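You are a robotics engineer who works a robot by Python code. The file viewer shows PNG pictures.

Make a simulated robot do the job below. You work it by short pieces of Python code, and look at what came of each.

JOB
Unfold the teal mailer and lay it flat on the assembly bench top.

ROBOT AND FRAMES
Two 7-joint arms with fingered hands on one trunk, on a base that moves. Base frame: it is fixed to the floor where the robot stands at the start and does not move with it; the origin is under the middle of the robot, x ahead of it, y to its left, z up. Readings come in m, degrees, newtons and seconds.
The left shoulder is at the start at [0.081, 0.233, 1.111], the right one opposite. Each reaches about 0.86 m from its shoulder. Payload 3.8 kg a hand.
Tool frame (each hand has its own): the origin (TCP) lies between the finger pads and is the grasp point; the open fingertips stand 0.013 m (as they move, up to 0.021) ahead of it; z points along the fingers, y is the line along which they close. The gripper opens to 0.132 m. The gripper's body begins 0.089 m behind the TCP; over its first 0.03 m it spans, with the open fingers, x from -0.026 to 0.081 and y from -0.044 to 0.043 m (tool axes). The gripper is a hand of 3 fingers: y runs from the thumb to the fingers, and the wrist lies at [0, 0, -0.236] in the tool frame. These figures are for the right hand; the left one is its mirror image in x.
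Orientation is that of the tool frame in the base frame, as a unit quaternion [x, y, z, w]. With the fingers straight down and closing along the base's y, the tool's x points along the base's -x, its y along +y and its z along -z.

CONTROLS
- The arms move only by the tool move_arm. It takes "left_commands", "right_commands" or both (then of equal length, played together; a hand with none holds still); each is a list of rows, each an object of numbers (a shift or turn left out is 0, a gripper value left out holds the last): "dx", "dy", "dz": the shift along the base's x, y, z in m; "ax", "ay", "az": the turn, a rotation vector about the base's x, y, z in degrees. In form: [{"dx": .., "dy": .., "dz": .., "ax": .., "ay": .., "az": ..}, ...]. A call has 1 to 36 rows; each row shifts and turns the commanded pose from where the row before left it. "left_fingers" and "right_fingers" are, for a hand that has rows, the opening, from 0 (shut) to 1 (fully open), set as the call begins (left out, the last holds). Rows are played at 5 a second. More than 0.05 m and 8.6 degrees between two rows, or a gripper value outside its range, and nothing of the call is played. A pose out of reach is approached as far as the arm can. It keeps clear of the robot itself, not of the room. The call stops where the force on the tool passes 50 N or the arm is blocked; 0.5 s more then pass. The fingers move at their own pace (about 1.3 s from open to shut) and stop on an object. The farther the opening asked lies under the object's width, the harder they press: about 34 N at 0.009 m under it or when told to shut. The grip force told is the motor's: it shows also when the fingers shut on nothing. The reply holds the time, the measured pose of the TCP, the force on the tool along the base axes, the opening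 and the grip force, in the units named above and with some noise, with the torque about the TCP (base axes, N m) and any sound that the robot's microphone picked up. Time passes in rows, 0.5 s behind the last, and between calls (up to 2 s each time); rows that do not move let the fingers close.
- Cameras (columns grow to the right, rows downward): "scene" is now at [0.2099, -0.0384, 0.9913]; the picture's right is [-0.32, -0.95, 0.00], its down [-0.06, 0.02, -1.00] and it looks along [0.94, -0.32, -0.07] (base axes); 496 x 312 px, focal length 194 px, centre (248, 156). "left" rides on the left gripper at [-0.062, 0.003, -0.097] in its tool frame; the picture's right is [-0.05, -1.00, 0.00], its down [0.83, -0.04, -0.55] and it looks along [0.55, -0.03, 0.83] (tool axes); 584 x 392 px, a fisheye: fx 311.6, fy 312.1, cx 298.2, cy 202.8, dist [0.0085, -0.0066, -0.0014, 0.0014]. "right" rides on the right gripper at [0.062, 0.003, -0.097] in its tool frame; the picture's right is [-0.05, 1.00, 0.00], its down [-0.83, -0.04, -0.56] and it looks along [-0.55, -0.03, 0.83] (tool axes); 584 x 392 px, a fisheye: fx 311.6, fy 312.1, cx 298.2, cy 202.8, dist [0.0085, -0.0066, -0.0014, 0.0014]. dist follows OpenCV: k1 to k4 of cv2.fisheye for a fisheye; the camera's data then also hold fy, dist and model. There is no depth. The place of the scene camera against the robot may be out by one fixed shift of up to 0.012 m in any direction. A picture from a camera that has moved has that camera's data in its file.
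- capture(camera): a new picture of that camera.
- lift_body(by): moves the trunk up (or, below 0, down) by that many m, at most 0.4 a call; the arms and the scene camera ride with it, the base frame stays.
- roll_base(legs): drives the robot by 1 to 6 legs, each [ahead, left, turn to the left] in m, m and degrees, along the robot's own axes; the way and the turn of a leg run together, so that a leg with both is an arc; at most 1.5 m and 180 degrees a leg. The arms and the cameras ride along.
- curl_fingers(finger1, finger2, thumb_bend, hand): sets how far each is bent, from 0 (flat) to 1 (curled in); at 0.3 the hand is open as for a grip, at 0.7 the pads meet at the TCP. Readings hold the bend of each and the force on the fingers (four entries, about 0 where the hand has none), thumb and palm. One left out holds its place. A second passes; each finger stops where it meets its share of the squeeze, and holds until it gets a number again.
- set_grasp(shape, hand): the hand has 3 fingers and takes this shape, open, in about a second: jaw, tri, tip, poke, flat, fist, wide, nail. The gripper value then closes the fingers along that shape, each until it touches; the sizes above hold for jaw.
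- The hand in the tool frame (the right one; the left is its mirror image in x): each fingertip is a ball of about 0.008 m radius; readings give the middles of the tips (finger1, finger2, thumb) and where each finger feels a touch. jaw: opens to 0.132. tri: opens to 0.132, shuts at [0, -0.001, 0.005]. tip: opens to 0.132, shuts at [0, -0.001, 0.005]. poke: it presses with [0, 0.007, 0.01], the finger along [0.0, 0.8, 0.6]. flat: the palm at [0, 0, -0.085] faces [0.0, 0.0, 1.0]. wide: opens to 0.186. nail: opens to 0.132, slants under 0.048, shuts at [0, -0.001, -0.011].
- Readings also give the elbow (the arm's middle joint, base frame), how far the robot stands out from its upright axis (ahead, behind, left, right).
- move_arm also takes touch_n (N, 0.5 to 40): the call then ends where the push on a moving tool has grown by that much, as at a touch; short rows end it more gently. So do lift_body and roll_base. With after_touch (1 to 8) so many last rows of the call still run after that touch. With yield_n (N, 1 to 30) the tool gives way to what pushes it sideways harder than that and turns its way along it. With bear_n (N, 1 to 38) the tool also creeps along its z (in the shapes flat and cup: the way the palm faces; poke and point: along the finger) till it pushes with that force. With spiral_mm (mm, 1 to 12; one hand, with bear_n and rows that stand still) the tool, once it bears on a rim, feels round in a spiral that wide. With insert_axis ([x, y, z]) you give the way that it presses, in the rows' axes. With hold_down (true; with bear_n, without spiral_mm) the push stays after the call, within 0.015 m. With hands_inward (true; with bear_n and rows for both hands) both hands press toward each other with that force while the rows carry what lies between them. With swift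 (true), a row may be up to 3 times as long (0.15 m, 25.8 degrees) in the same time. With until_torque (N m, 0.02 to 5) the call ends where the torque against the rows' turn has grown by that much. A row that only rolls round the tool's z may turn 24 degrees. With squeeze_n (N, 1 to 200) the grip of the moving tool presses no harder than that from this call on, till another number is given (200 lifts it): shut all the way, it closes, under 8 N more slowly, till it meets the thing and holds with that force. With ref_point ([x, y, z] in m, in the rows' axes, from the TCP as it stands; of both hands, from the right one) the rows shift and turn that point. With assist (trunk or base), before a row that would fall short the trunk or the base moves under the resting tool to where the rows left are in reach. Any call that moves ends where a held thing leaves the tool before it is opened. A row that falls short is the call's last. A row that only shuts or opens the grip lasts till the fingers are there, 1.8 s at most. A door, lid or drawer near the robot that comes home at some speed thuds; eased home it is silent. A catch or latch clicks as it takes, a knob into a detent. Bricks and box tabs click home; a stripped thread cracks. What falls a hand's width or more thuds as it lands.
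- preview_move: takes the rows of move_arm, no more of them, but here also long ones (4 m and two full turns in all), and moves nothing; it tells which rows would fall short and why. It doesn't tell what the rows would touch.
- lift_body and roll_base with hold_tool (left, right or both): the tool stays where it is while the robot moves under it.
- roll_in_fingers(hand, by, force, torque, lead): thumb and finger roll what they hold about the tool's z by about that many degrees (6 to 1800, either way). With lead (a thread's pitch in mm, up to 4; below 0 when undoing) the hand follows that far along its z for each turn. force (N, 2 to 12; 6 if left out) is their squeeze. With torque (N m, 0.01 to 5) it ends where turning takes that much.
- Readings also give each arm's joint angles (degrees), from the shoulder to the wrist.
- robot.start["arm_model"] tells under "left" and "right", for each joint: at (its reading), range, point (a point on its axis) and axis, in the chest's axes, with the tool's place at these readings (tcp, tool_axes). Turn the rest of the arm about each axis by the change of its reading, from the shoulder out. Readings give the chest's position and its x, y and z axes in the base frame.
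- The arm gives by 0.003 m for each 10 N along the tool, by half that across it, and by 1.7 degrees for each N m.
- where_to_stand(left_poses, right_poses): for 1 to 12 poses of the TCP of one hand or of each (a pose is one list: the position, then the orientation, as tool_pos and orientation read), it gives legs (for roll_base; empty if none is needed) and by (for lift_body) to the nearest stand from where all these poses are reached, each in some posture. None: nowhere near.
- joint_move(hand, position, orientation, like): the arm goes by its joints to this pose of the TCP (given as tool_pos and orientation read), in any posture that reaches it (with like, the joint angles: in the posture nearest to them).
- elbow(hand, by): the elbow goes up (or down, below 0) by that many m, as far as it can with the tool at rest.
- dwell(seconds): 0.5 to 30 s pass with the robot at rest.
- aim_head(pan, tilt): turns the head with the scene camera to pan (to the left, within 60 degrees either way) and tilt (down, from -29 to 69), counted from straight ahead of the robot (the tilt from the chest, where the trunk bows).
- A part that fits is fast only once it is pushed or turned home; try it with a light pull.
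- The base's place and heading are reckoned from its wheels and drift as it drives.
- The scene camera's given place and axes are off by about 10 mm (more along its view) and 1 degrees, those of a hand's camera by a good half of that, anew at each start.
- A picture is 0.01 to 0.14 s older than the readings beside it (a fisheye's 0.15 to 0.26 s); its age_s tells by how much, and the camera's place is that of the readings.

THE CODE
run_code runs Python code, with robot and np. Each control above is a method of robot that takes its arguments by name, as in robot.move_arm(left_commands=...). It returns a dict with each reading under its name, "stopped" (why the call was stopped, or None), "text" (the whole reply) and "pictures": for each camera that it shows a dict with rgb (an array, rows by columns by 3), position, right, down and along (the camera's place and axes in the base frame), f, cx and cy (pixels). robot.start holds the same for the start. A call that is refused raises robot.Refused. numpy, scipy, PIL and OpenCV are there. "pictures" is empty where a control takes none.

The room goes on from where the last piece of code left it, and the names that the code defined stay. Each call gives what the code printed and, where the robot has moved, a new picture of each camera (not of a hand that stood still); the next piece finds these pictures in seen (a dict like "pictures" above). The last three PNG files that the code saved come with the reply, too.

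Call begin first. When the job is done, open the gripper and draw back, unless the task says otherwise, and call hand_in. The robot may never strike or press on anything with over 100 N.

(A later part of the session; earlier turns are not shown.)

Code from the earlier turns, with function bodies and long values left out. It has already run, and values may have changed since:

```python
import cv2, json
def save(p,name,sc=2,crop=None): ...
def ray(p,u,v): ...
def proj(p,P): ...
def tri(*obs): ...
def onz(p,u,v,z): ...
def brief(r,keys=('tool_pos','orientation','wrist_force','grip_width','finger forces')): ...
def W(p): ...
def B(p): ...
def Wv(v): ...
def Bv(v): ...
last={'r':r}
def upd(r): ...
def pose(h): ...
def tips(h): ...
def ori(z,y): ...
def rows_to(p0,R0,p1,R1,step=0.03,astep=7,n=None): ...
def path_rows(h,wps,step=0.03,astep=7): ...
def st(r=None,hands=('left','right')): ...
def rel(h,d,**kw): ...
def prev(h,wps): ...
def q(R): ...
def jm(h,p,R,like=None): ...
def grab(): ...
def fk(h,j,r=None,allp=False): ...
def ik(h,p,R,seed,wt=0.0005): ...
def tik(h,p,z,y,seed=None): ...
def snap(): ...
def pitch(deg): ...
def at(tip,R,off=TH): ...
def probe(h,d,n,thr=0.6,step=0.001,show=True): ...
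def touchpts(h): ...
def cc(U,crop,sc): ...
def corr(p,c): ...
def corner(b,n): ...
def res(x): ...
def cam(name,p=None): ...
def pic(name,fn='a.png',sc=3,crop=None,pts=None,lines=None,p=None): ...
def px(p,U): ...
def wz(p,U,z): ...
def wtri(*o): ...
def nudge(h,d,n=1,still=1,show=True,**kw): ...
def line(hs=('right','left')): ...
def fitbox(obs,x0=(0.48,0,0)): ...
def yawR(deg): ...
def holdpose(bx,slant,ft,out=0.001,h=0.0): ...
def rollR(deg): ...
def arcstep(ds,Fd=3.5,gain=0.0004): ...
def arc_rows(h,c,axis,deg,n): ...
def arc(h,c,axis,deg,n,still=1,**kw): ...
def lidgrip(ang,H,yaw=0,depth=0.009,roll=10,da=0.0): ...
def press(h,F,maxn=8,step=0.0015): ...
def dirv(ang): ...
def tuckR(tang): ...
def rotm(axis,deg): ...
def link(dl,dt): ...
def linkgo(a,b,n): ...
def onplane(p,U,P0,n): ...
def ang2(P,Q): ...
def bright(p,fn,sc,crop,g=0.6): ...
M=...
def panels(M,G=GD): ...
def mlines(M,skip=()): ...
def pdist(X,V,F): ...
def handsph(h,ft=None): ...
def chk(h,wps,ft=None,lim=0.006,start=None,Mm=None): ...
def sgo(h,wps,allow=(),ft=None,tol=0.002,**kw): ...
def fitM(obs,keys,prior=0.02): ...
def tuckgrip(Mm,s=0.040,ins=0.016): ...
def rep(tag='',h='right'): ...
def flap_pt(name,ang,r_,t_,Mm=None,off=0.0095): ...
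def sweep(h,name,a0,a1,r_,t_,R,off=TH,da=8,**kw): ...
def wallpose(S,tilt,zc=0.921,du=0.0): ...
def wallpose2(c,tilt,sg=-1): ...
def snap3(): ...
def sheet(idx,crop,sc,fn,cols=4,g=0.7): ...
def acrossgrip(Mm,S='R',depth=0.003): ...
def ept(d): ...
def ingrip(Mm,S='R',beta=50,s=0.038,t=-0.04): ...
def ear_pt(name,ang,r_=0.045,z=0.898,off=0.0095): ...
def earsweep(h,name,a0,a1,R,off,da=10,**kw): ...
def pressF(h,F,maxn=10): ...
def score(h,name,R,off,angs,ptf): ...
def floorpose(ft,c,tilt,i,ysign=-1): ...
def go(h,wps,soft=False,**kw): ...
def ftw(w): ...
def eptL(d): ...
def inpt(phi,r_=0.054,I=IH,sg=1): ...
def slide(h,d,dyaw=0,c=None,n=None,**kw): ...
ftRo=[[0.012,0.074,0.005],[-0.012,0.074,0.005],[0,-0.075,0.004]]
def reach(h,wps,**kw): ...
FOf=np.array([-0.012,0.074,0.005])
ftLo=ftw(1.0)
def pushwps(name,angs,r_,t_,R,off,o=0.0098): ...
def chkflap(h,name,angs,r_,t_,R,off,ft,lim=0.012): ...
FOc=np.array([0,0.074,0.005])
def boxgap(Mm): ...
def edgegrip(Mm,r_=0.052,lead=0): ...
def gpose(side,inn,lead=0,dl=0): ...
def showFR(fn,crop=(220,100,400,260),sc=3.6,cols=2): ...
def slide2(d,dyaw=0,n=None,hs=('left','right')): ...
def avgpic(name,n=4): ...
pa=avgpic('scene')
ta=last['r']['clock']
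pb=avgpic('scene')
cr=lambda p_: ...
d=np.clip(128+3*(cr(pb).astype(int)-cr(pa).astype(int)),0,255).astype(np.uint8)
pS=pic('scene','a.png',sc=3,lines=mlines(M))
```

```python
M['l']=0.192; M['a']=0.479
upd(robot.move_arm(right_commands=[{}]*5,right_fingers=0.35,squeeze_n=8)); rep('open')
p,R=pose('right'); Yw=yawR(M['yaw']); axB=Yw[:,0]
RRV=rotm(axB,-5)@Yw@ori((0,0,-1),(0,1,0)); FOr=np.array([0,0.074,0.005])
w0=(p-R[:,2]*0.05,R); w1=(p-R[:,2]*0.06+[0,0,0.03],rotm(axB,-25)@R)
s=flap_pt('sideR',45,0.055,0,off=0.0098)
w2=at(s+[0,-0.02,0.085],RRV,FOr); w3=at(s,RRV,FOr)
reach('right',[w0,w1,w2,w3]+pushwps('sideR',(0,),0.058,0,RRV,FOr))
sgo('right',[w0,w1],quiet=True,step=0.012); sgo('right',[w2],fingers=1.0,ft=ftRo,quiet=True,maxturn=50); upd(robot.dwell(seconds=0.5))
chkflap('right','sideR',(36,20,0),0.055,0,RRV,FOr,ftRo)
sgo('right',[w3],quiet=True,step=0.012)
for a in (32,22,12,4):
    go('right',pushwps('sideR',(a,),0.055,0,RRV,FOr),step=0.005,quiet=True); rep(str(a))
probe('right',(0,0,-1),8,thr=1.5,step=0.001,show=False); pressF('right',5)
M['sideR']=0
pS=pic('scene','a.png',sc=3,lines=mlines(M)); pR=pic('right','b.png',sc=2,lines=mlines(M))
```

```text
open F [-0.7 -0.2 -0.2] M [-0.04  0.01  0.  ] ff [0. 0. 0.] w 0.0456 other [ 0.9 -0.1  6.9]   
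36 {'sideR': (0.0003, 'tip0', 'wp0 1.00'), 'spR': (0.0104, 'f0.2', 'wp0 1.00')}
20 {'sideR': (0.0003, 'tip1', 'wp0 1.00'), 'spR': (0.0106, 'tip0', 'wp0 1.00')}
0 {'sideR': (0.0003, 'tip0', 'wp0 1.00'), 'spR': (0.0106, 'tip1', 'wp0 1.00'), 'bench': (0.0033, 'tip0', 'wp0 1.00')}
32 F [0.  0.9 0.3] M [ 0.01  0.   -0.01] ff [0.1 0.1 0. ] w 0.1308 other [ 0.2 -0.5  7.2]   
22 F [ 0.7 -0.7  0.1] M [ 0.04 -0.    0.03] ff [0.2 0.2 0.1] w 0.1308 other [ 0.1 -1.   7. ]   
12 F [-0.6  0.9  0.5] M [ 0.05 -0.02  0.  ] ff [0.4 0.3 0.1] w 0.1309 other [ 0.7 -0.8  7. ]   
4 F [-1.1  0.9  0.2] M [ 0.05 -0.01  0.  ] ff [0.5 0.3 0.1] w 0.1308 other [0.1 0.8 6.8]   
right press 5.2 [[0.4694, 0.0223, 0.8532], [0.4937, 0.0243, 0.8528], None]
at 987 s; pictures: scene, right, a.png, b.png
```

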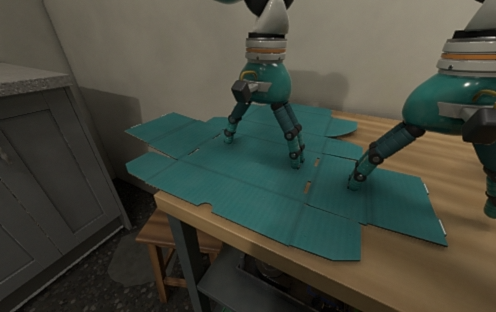

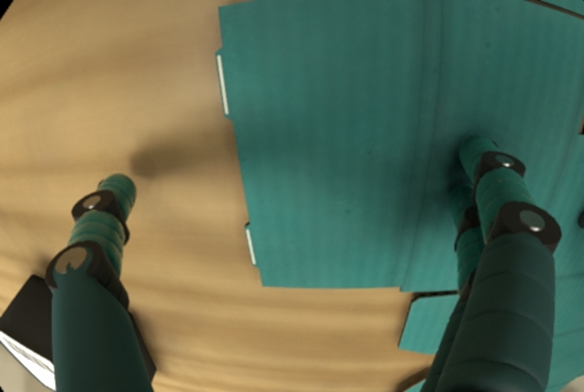

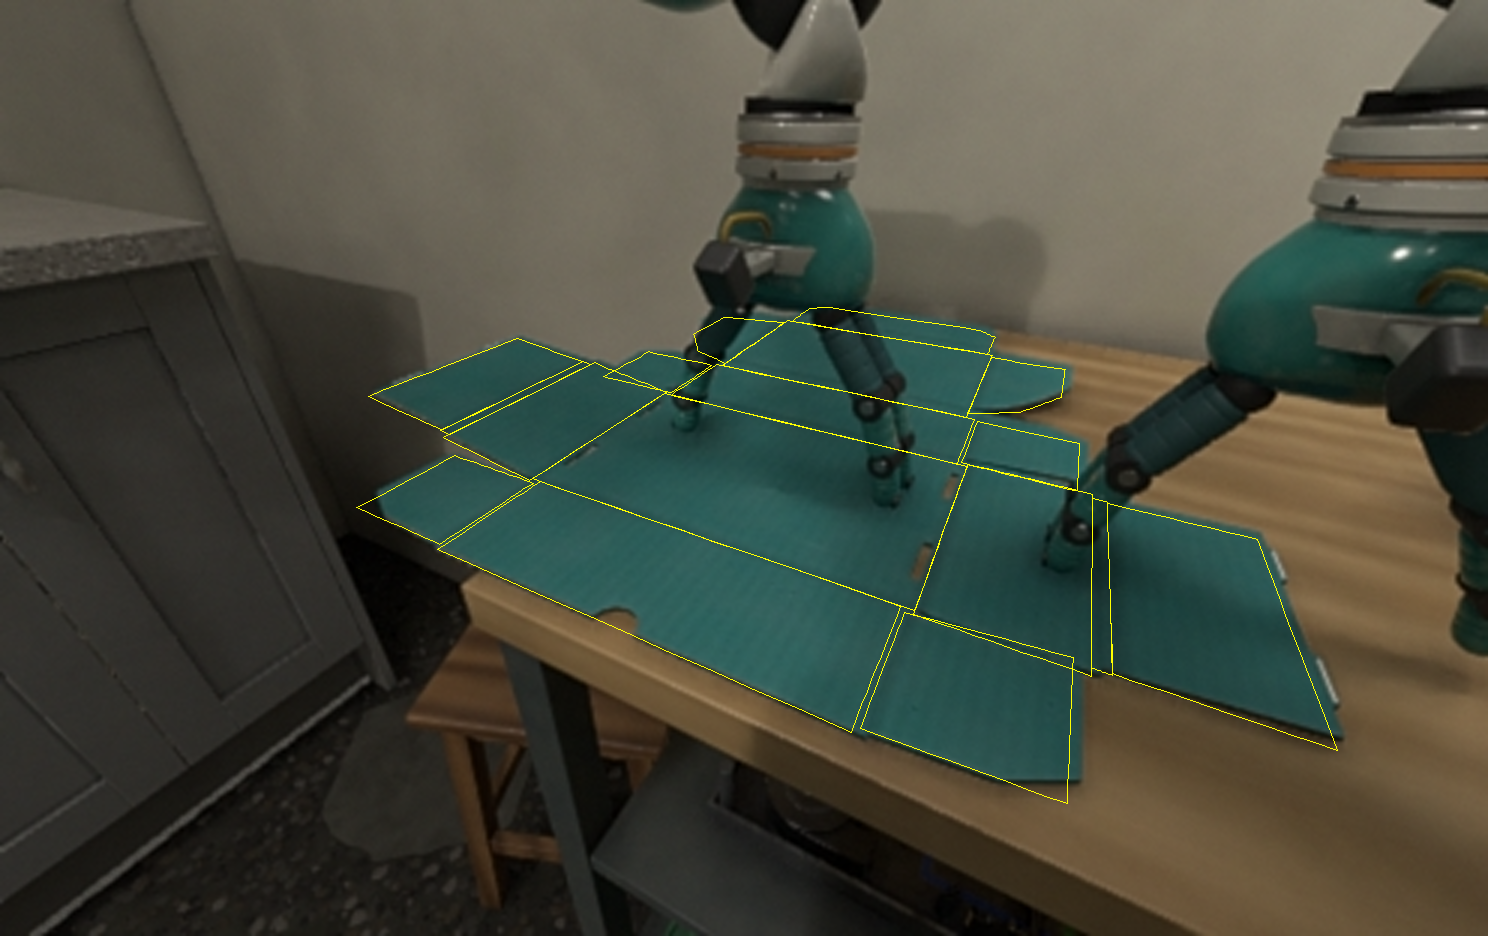

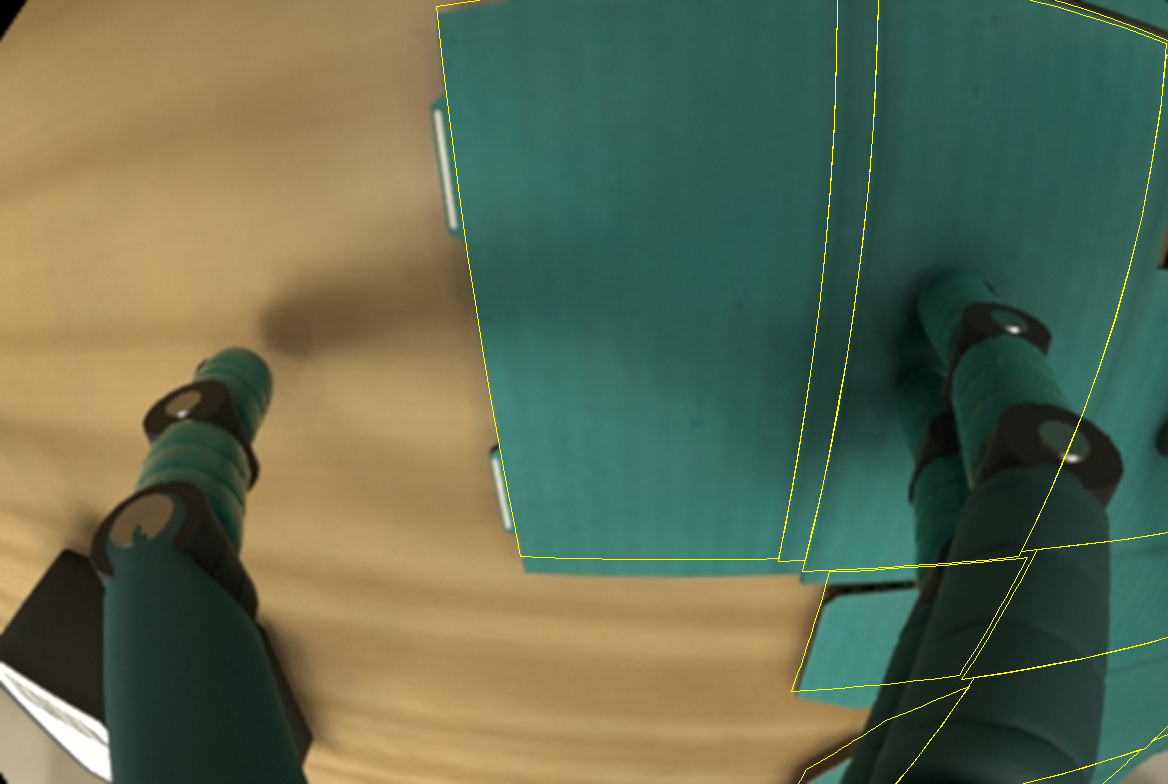

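```python
p,R=pose('left'); RPV=Yw@ori((0,0,-1),(0,-1,0))
s=flap_pt('sideL',25,0.055,0,off=0.0098)
wps=[(p+[0,0,0.015],R),(p+[0,0,0.06],R),at(s+[0,0,0.035],RPV,FOc),at(s,RPV,FOc)]
reach('left',wps+pushwps('sideL',(-15,),0.055,0,RPV,FOc))
go('left',wps[:1],quiet=True,step=0.005); sgo('left',wps[1:],quiet=True,step=0.02)
pressF('right',5)
pa=pic('scene','b.png',sc=6,crop=(100,80,300,210),lines=mlines(M))
for a in (10,2,-5,-9,-12):
    go('left',pushwps('sideL',(a,),0.055,0,RPV,FOc),step=0.004,quiet=True); rep(str(a),'left')
print(touchpts('left'))
pb=pic('scene','c.png',sc=6,crop=(100,80,300,210),lines=mlines(dict(M,sideL=-12)))
go('left',pushwps('sideL',(5,25),0.055,0,RPV,FOc),step=0.005,quiet=True)
M['sideL']=-2
pS=pic('scene','a.png',sc=6,crop=(100,80,300,210),lines=mlines(M))
```

```text
right press 7.6 [[0.4695, 0.0219, 0.8529], [0.493, 0.0257, 0.8525], None]
10 F [-0.4 -0.6  0.1] M [-0.    0.01  0.  ] ff [0.  0.1 0.1] w 0.1317 other [-0.1 -1.1  5.6]   
2 F [ 0.4 -0.5  0.4] M [-0.01  0.02  0.01] ff [0.2 0.1 0. ] w 0.1317 other [-0.6 -0.8  6. ]   
-5 F [ 0.7 -0.2 -0.6] M [-0.04  0.03 -0.01] ff [0.4 0.1 0. ] w 0.1317 other [ 0.1 -0.3  6.8]   
-9 F [-0.4  0.7  0.9] M [-0.01  0.02 -0.02] ff [0.5 0.2 0.1] w 0.1316 other [-1.  -0.8  5.4]   
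-12 F [-0.1  0.5  0.7] M [-0.06  0.01  0.04] ff [0.5 0.1 0.1] w 0.1316 other [-0.1 -1.4  6.4]   
[[0.4646, 0.3628, 0.8411], None, None]
at 1001 s; pictures: scene, left, b.png, c.png, a.png
```

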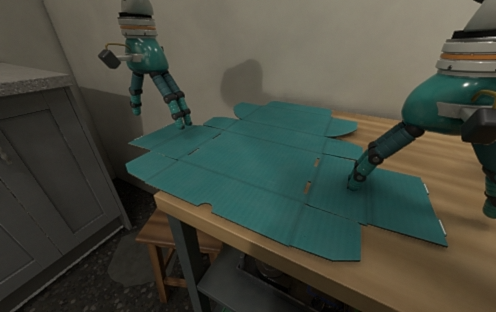

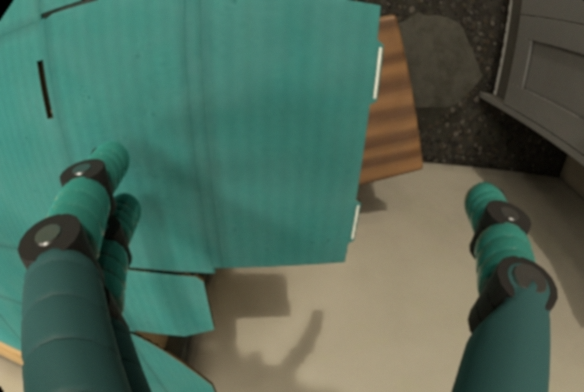

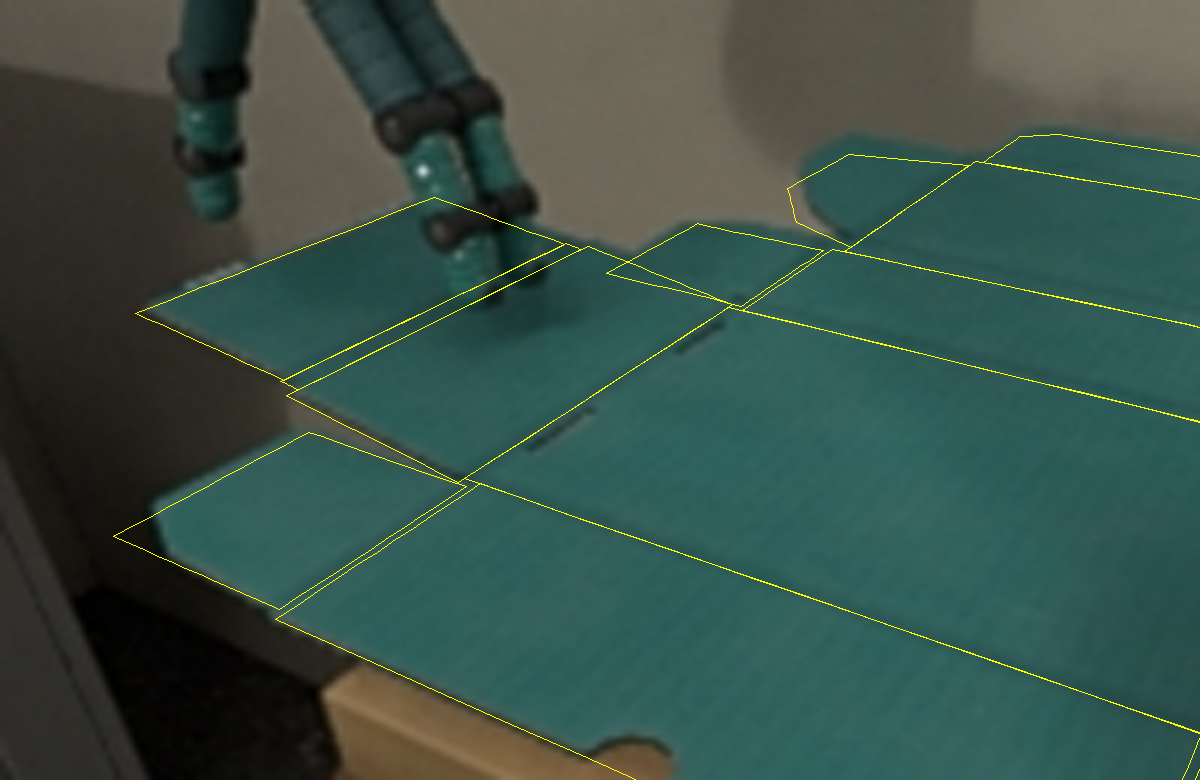

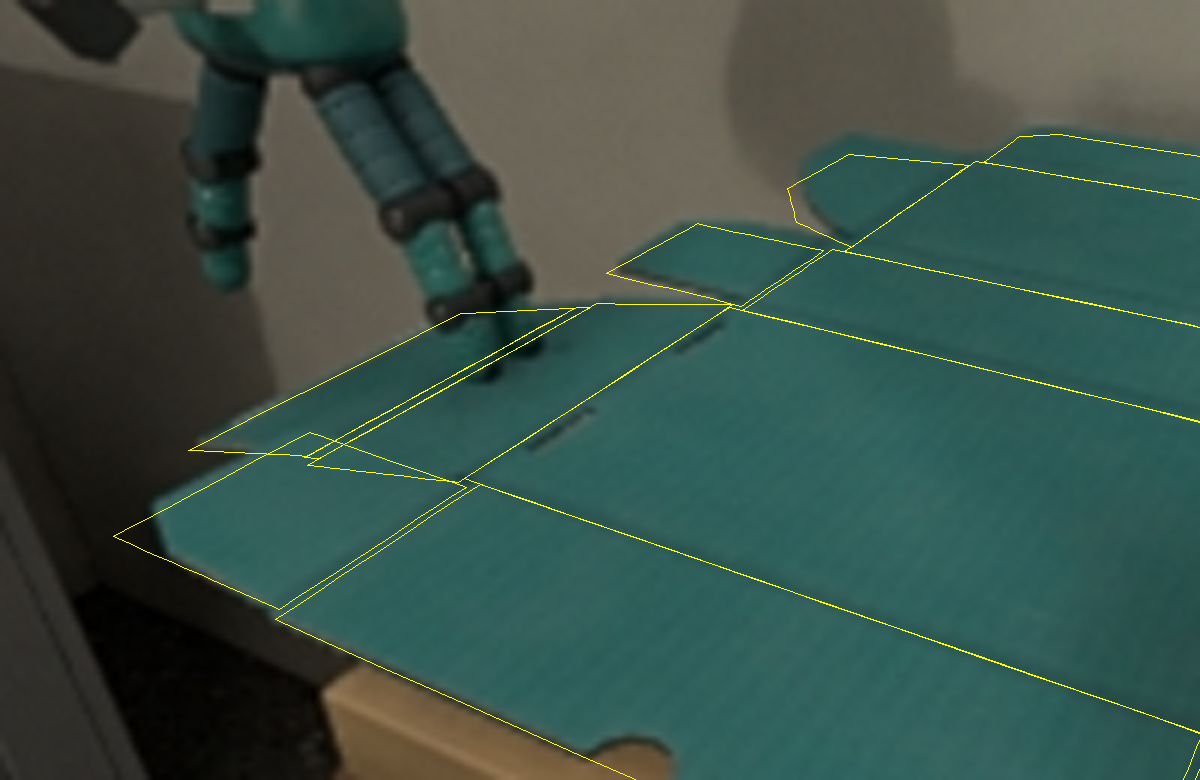

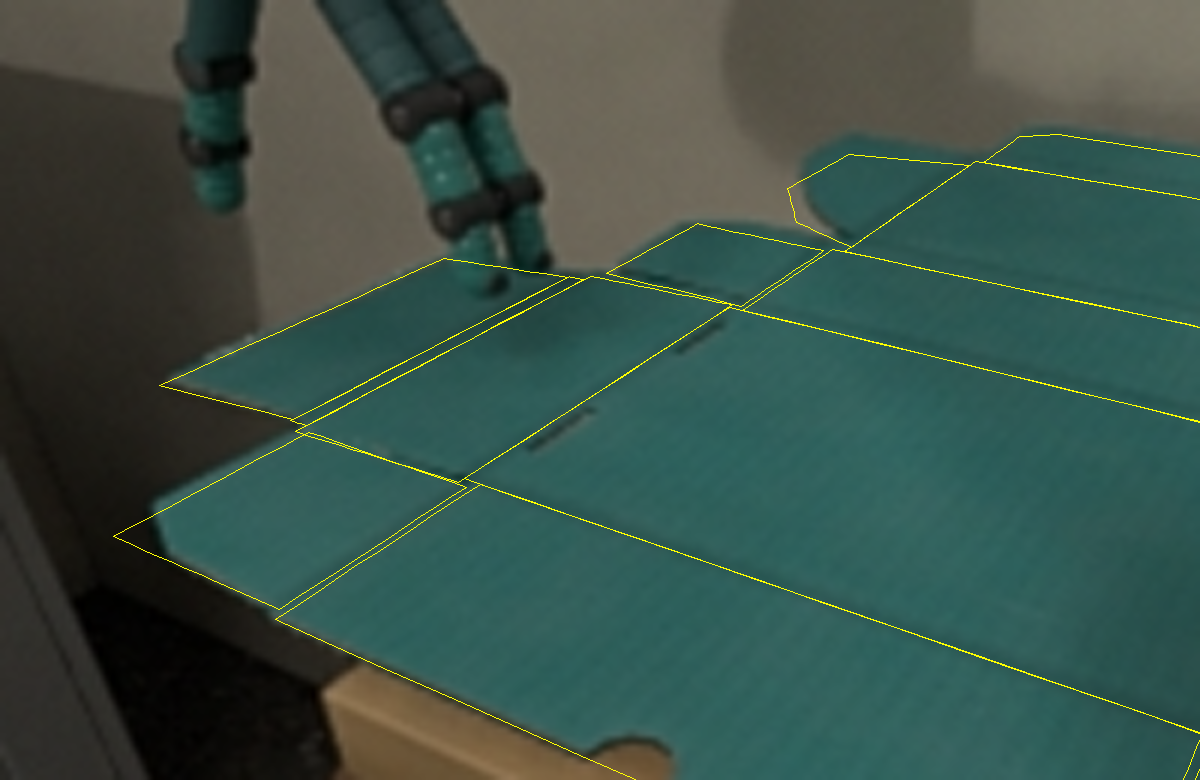

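```python
go('left',pushwps('sideL',(2,-6,-11,-15),0.055,0,RPV,FOc),step=0.004,quiet=True); upd(robot.dwell(seconds=3)); rep('wall','left')
go('left',pushwps('sideL',(0,25),0.055,0,RPV,FOc),step=0.005,quiet=True)
M.update(sideL=-4,dustL=10)
def pitchfwd(R,deg): return rotm(Yw[:,1],-deg)@R
RDl=pitchfwd(RPV,35); print(RDl.round(2))
V,F=panels(M)['dustL']; print(V.round(3),F[2])
chkflap('left','dustL',(10,0,-20),0.047,-0.02,RDl,FOf,ftLo,lim=0.015)
s=flap_pt('dustL',30,0.047,-0.02,off=0.0098)
p,R=pose('left')
wps=[(p+[0,0,0.05],R),at(s+[-0.03,0,0.04],RDl,FOf),at(s,RDl,FOf)]
reach('left',wps+pushwps('dustL',(-20,),0.047,-0.02,RDl,FOf))
sgo('left',wps,quiet=True,maxturn=45,step=0.02)
pL=pic('left','b.png',sc=2,lines=mlines(M)); pS=pic('scene','a.png',sc=6,crop=(100,60,300,190),lines=mlines(M))
```

```text
wall F [ 0.4 -0.1  0.4] M [-0.04  0.03  0.02] ff [0.5 0.1 0.1] w 0.1317 other [ 0.1 -1.7  6. ]   
[[ 0.82  0.01  0.57]
 [ 0.01 -1.    0.01]
 [ 0.57 -0.   -0.82]]
[[0.758 0.301 0.853]
 [0.735 0.36  0.864]
 [0.673 0.359 0.863]
 [0.639 0.333 0.858]
 [0.628 0.299 0.852]] [-0.9999 -0.0148 -0.0087]
10 {'dustL': (0.0003, 'tip0', 'wp0 1.00'), 'bench': (0.0127, 'tip0', 'wp0 1.00')}
0 {'dustL': (0.0003, 'tip0', 'wp0 1.00'), 'bench': (0.0047, 'tip0', 'wp0 1.00')}
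-20 {'dustL': (0.0003, 'tip0', 'wp0 1.00'), 'bench': (-0.0119, 'tip0', 'wp0 1.00')}
at 1013 s; pictures: scene, left, b.png, a.png
```

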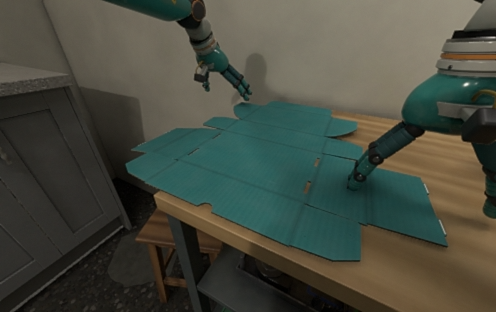

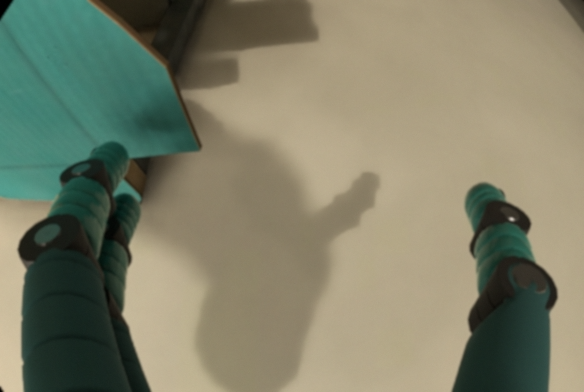

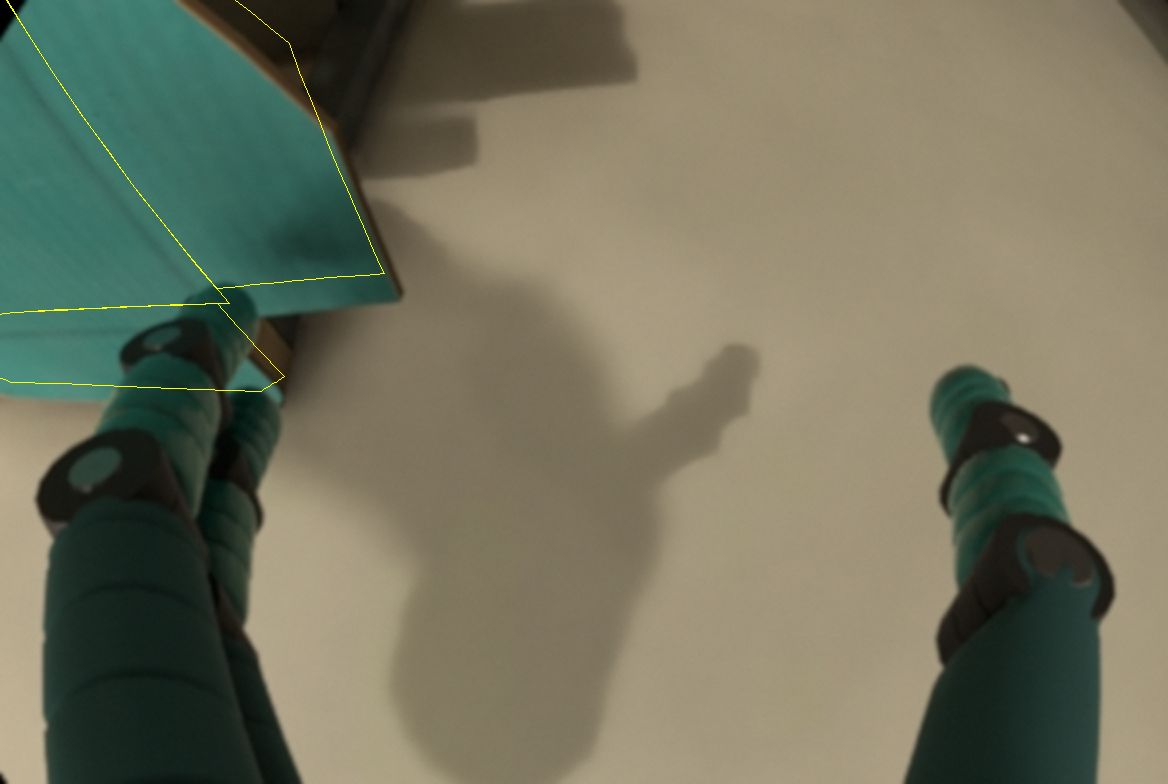

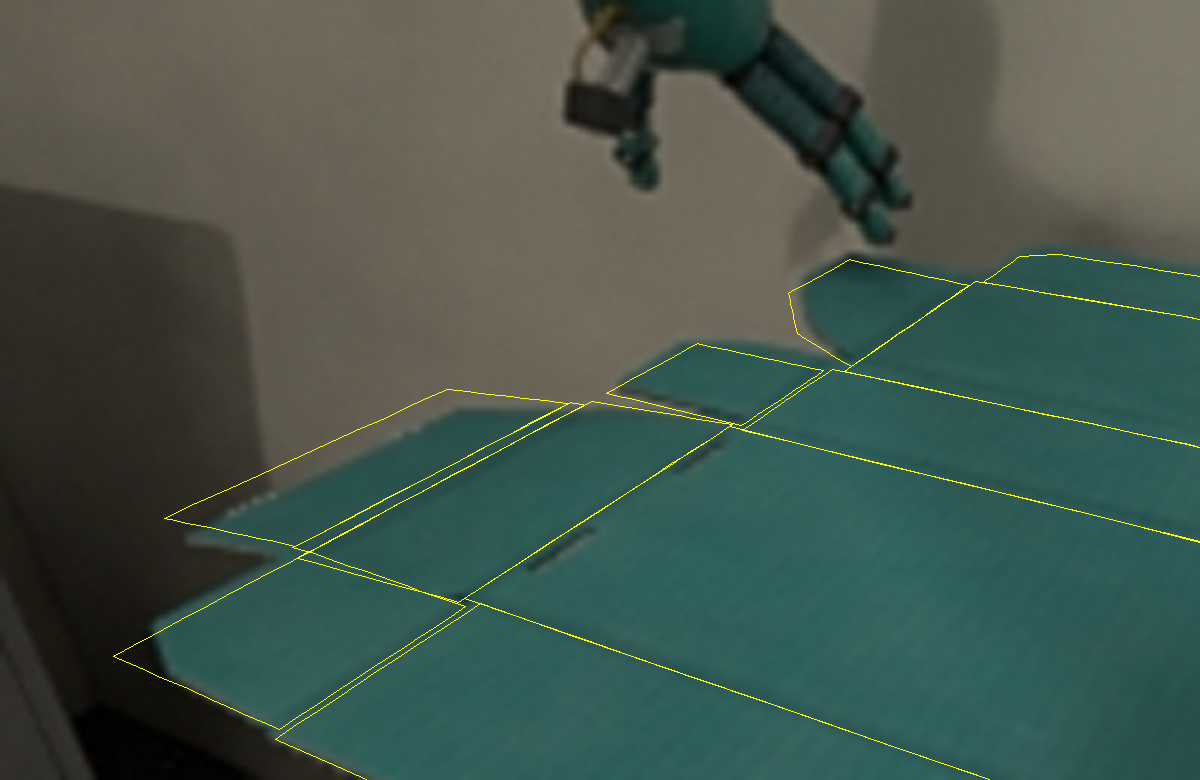

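```python
M['sideL']=-7
for a in (10,0,-8,-15):
    go('left',pushwps('dustL',(a,),0.047,-0.02,RDl,FOf),step=0.004,quiet=True); rep(str(a),'left')
upd(robot.dwell(seconds=2)); print(touchpts('left'),tips('left')[0])
pb=pic('scene','c.png',sc=6,crop=(100,60,300,190),lines=mlines(dict(M,dustL=-15)))
go('left',pushwps('dustL',(0,30),0.047,-0.02,RDl,FOf),step=0.005,quiet=True)
M['dustL']=0
pS=pic('scene','a.png',sc=6,crop=(100,60,300,190),lines=mlines(M))
```

```text
10 F [1.2 0.6 0.8] M [-0.03 -0.01  0.  ] ff [0.1 0.1 0. ] w 0.1318 other [ 1.1 -0.2  6.4]   
0 F [ 0.9 -0.4  0. ] M [-0.03 -0.02  0.  ] ff [0.6 0.  0. ] w 0.1318 other [ 0.2 -0.7  6.2]   
-8 F [1.  0.3 0.9] M [-0.08 -0.03 -0.02] ff [0.9 0.  0. ] w 0.1317 other [ 0.1 -1.3  6.5]   
-15 F [ 0.5 -0.3  0.8] M [-0.04  0.01 -0.01] ff [0.8 0.1 0.1] w 0.1318 other [-0.8 -1.1  5.2]   
[[0.7143, 0.3404, 0.843], None, None] [0.7138 0.3465 0.8497]
at 1021 s; pictures: scene, c.png, a.png
```

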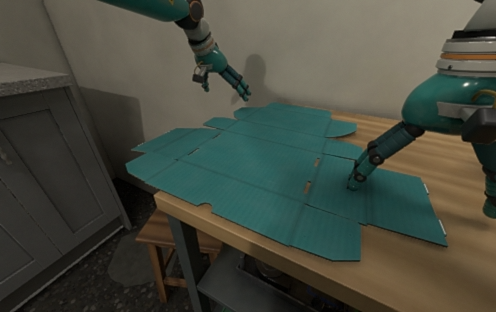

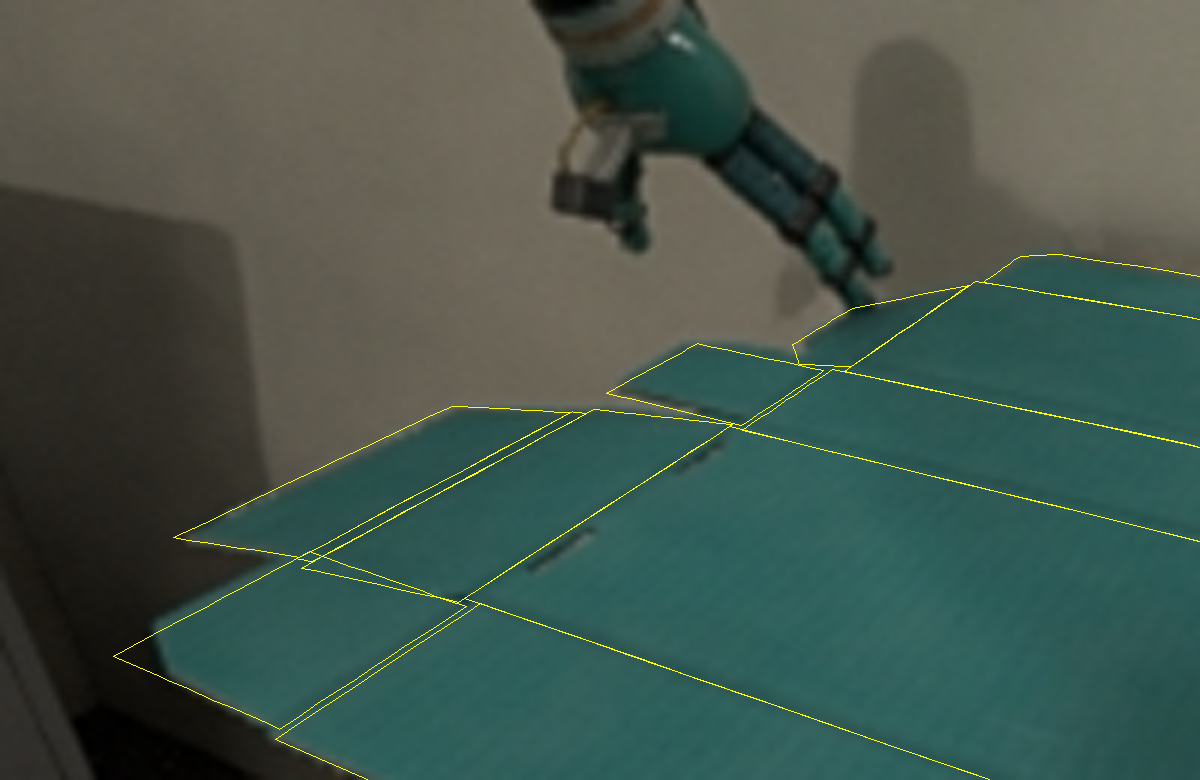

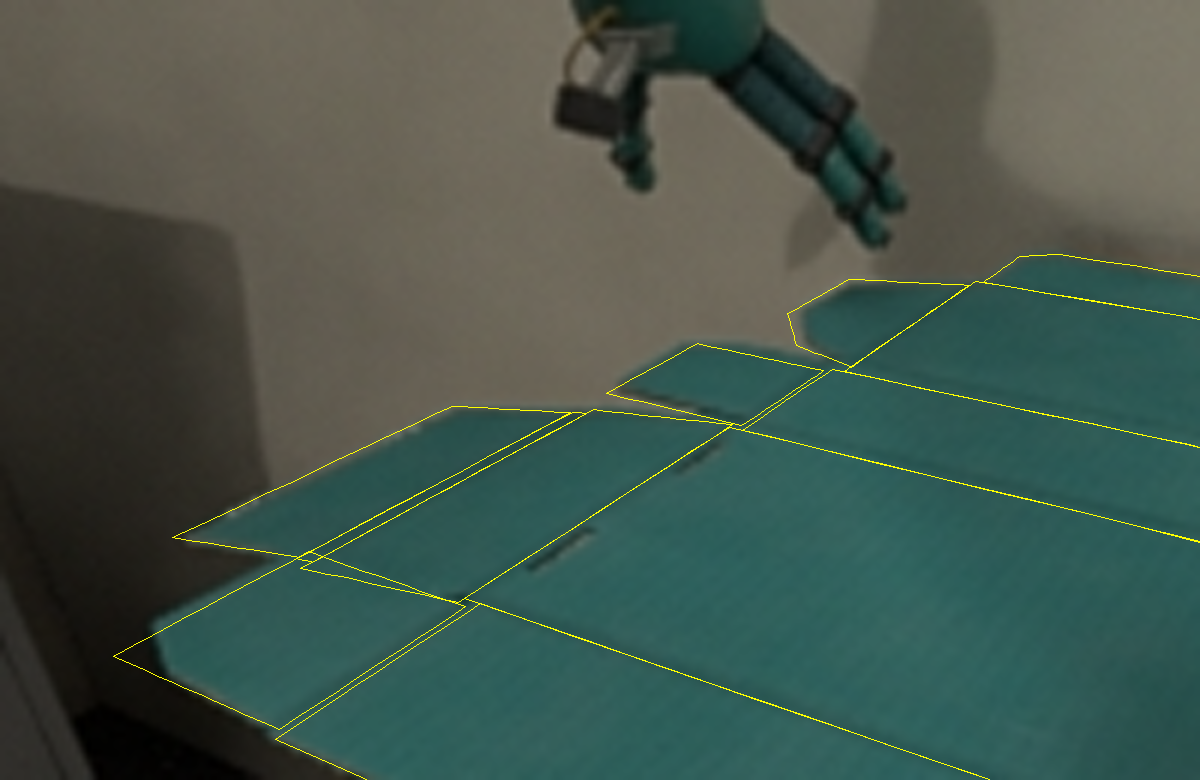

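```python
M['dustL']=-2
tp=np.array([M['a'],M['l'],0])+Yw@np.array([0.003,0.104,0.8615]); print(tp)
p,R=pose('left')
wps=[(p+[-0.03,0,0.04],R),at(tp+[0,0,0.05],RPV,FOc),at(tp+[0,0,0.004],RPV,FOc)]
reach('left',wps); sgo('left',wps,quiet=True,maxturn=45,step=0.02)
probe('left',(0,0,-1),10,thr=0.5,step=0.001,show=False); rep('touch','left'); zL0=tips('left')[:2,2].mean(); print(tips('left'),tips('right'))
pa=avgpic('scene',2)
# ease the right fingers to 4 mm above the bench-level board
nudge('right',(0,0,0.0055),n=3,show=False); rep('r'); print(tips('right'))
FR=[]
for i in range(4):
    nudge('left',(0,0,-0.0015),still=2,show=False); rep('dn%d'%i,'left'); print('   tipz',tips('left')[:2,2].round(4),'right ff',last['r']['right_finger forces'][:2]); snap3()
    if Wv(last['r']['left_wrist_force'])[2]>13: break
pS=pic('scene','a.png',sc=5,crop=(220,110,480,290),lines=mlines(M))
```

```text
[0.4805 0.296  0.8615]
near {'base': (0.0044, 'tip0', 'wp2 1.00')}
touch F [-0.8 -0.6  1.5] M [-0.1  -0.01  0.01] ff [0.5 0.7 0. ] w 0.1311 other [ 0.3 -1.1  6.3]   
[[0.4681 0.2954 0.861 ]
 [0.4916 0.2958 0.8611]
 [0.4778 0.4449 0.8619]] [[ 0.4688  0.0224  0.859 ]
 [ 0.4935  0.021   0.859 ]
 [ 0.4828 -0.1271  0.8723]]
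r F [ 0.  -0.2 -0.1] M [ 0.02 -0.01  0.02] ff [0.3 0.1 0. ] w 0.1311 other [-0.7 -0.1  0.4]   
[[ 0.4704  0.0202  0.8601]
 [ 0.4943  0.0198  0.8611]
 [ 0.4833 -0.1281  0.8764]]
dn0 F [-0.   0.6  3.9] M [-0.31  0.01 -0.01] ff [1.6 2.3 0. ] w 0.1319 other [-0.2 -0.   0.2]   
   tipz [0.8597 0.8599] right ff [0.0, 0.2]
dn1 F [-1.   1.   4.9] M [-0.35 -0.03 -0.05] ff [2.5 2.5 0. ] w 0.1319 other [-0.  -0.3  0.3]   
   tipz [0.859  0.8597] right ff [0.1, 0.1]
dn2 F [-0.7  0.6  6.7] M [-0.47  0.06 -0.08] ff [5.3 1.8 0. ] w 0.1313 other [1.3 0.6 0.4]   
   tipz [0.8574 0.8591] right ff [0.2, 0.1]
dn3 F [-1.   0.8  9.1] M [-0.61 -0.   -0.05] ff [3.7 5.2 0.1] w 0.1321 other [0.1 0.4 0.3]   
   tipz [0.8574 0.8563] right ff [0.3, 0.2]
at 1032 s; pictures: scene, left, a.png
```

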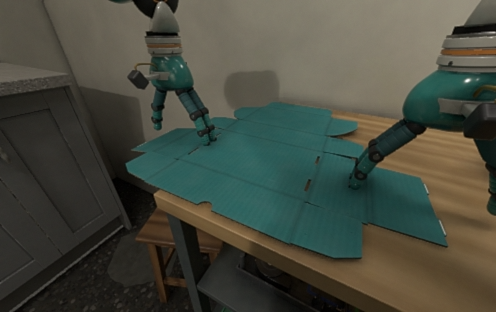

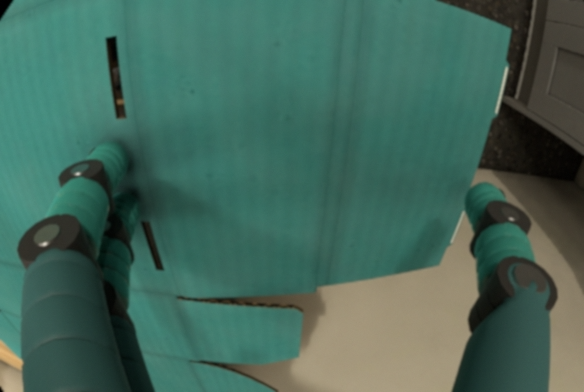

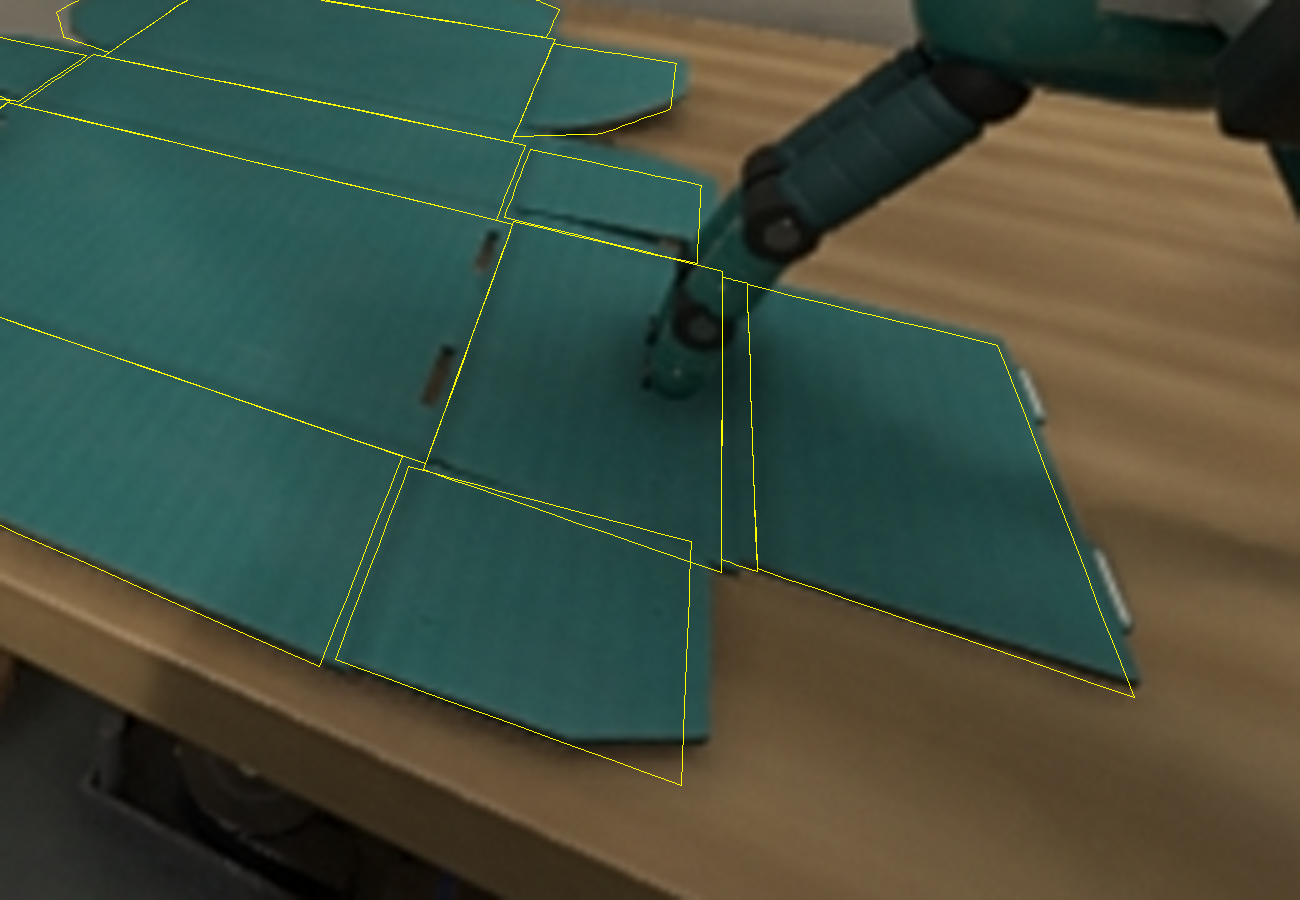

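```python
def lift_of(p0,p1,P,half=9):
    u0=proj(p0,B(P))[0]; x,y=int(round(u0[0])),int(round(u0[1])); k=6
    g=lambda p_,h_:cv2.resize(cv2.cvtColor(p_['rgb'][y-h_:y+h_,x-h_:x+h_],cv2.COLOR_RGB2GRAY),None,fx=k,fy=k,interpolation=cv2.INTER_CUBIC)
    r_=cv2.matchTemplate(g(p1,half+10),g(p0,half),cv2.TM_CCOEFF_NORMED); j,i=np.unravel_index(r_.argmax(),r_.shape); d=np.array([i,j])/k-10
    v=proj(p0,B(np.array(P)+[0,0,0.01]))[0]-u0
    return round(float(d@v/(v@v)*10),1),d.round(1)
slot=np.array([M['a'],M['l'],0])+Yw@np.array([-0.04,-0.108,0.853])
print(lift_of(pa,cam('scene'),slot))
for i in range(8):
    nudge('left',(0,0,-0.0012),still=2,show=False); h,dd=lift_of(pa,cam('scene'),slot); f=Wv(last['r']['left_wrist_force'])[2]
    print('lift mm',h,dd,'Fz',round(f,1),'right ff',last['r']['right_finger forces'][:2],tips('right')[:2,2].round(4))
    if h>=9.5 or f>17: break
upd(robot.dwell(seconds=3)); print(lift_of(pa,cam('scene'),slot)); rep('l','left'); rep('r')
pS=pic('scene','a.png',sc=5,crop=(220,110,480,290),lines=mlines(M))
```

```text
(7.9, array([-2.5, -4.8]))
lift mm 7.1 [-3.  -4.5] Fz 9.6 right ff [0.4, 0.3] [0.8618 0.8614]
lift mm 6.8 [-2.8 -4.3] Fz 12.9 right ff [0.8, 0.5] [0.8604 0.8616]
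lift mm 10.1 [-2.3 -6. ] Fz 14.2 right ff [0.3, 1.2] [0.8613 0.8617]
(9.1, array([-2.5, -5.5]))
l F [-1.   3.8 12.6] M [-0.98  0.04 -0.11] ff [7.9 5.5 0. ] w 0.1318 other [0.6 0.1 1.5]   
r F [0.6 0.1 1.5] M [ 0.05 -0.01  0.01] ff [0.2 0.8 0.1] w 0.1307 other [-1.   3.8 12.6]
at 1037 s; pictures: scene, a.png
```

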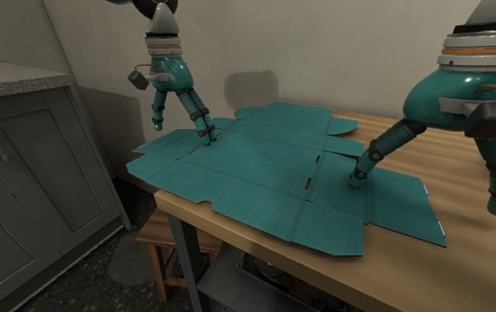

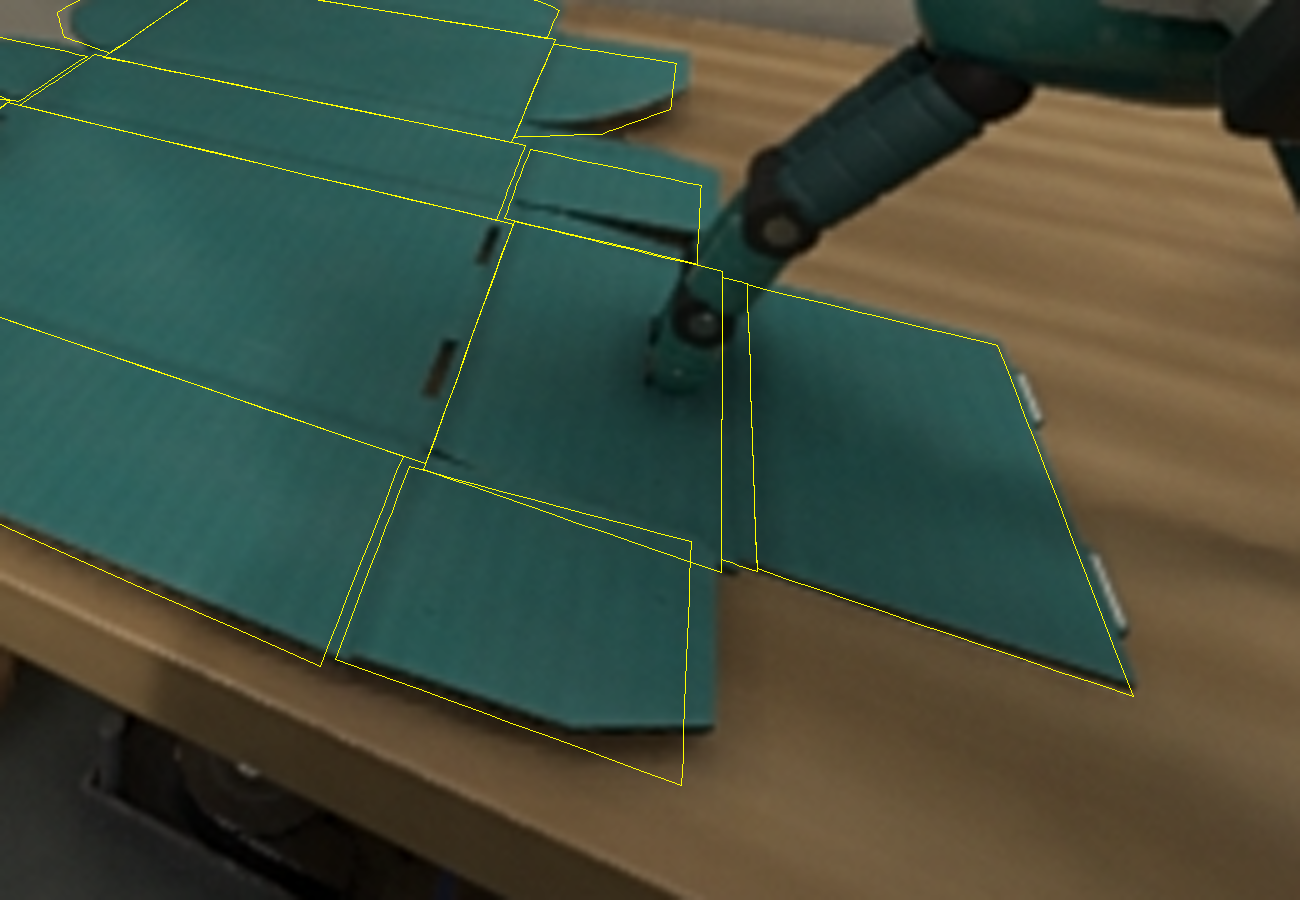

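```python
nudge('left',(0,0,0.0085),n=6,show=False); rep('eased','left')
p,R=pose('right'); go('right',[(p+[0,0,0.02],R),(p+[0,0,0.06],R)],step=0.008,quiet=True)
pS=pic('scene','b.png',sc=5,crop=(220,110,480,290),lines=mlines(M))
RDr=pitchfwd(RRV,35); FOrl=np.array([0.012,0.074,0.005])
V,F=panels(M)['dustR']; print(V.round(3),F[2])
chkflap('right','dustR',(10,0),0.047,0.02,RDr,FOrl,ftRo,lim=0.02)
s=flap_pt('dustR',30,0.047,0.02,off=0.0098)
wps=[at(s+[-0.03,0,0.04],RDr,FOrl),at(s,RDr,FOrl)]
reach('right',wps+pushwps('dustR',(0,),0.047,0.02,RDr,FOrl))
sgo('right',wps,quiet=True,maxturn=45,step=0.02)
pR=pic('right','c.png',sc=2,lines=mlines(M)); pS=pic('scene','a.png',sc=5,crop=(220,80,480,290),lines=mlines(M))
```

```text
eased F [ 0.2 -1.1  1.7] M [-0.15 -0.01 -0.01] ff [1.6 0.8 0. ] w 0.1317 other [-0.6 -1.1 -0.1]   
[[0.761 0.092 0.853]
 [0.74  0.031 0.862]
 [0.678 0.03  0.861]
 [0.643 0.055 0.857]
 [0.631 0.09  0.852]] [0.9999 0.0148 0.0087]
10 {'dustR': (0.0003, 'tip0', 'wp0 1.00'), 'bench': (0.0127, 'tip0', 'wp0 1.00')}
0 {'dustR': (0.0003, 'tip0', 'wp0 1.00'), 'bench': (0.0047, 'tip0', 'wp0 1.00')}
at 1045 s; pictures: scene, right, b.png, c.png, a.png
```

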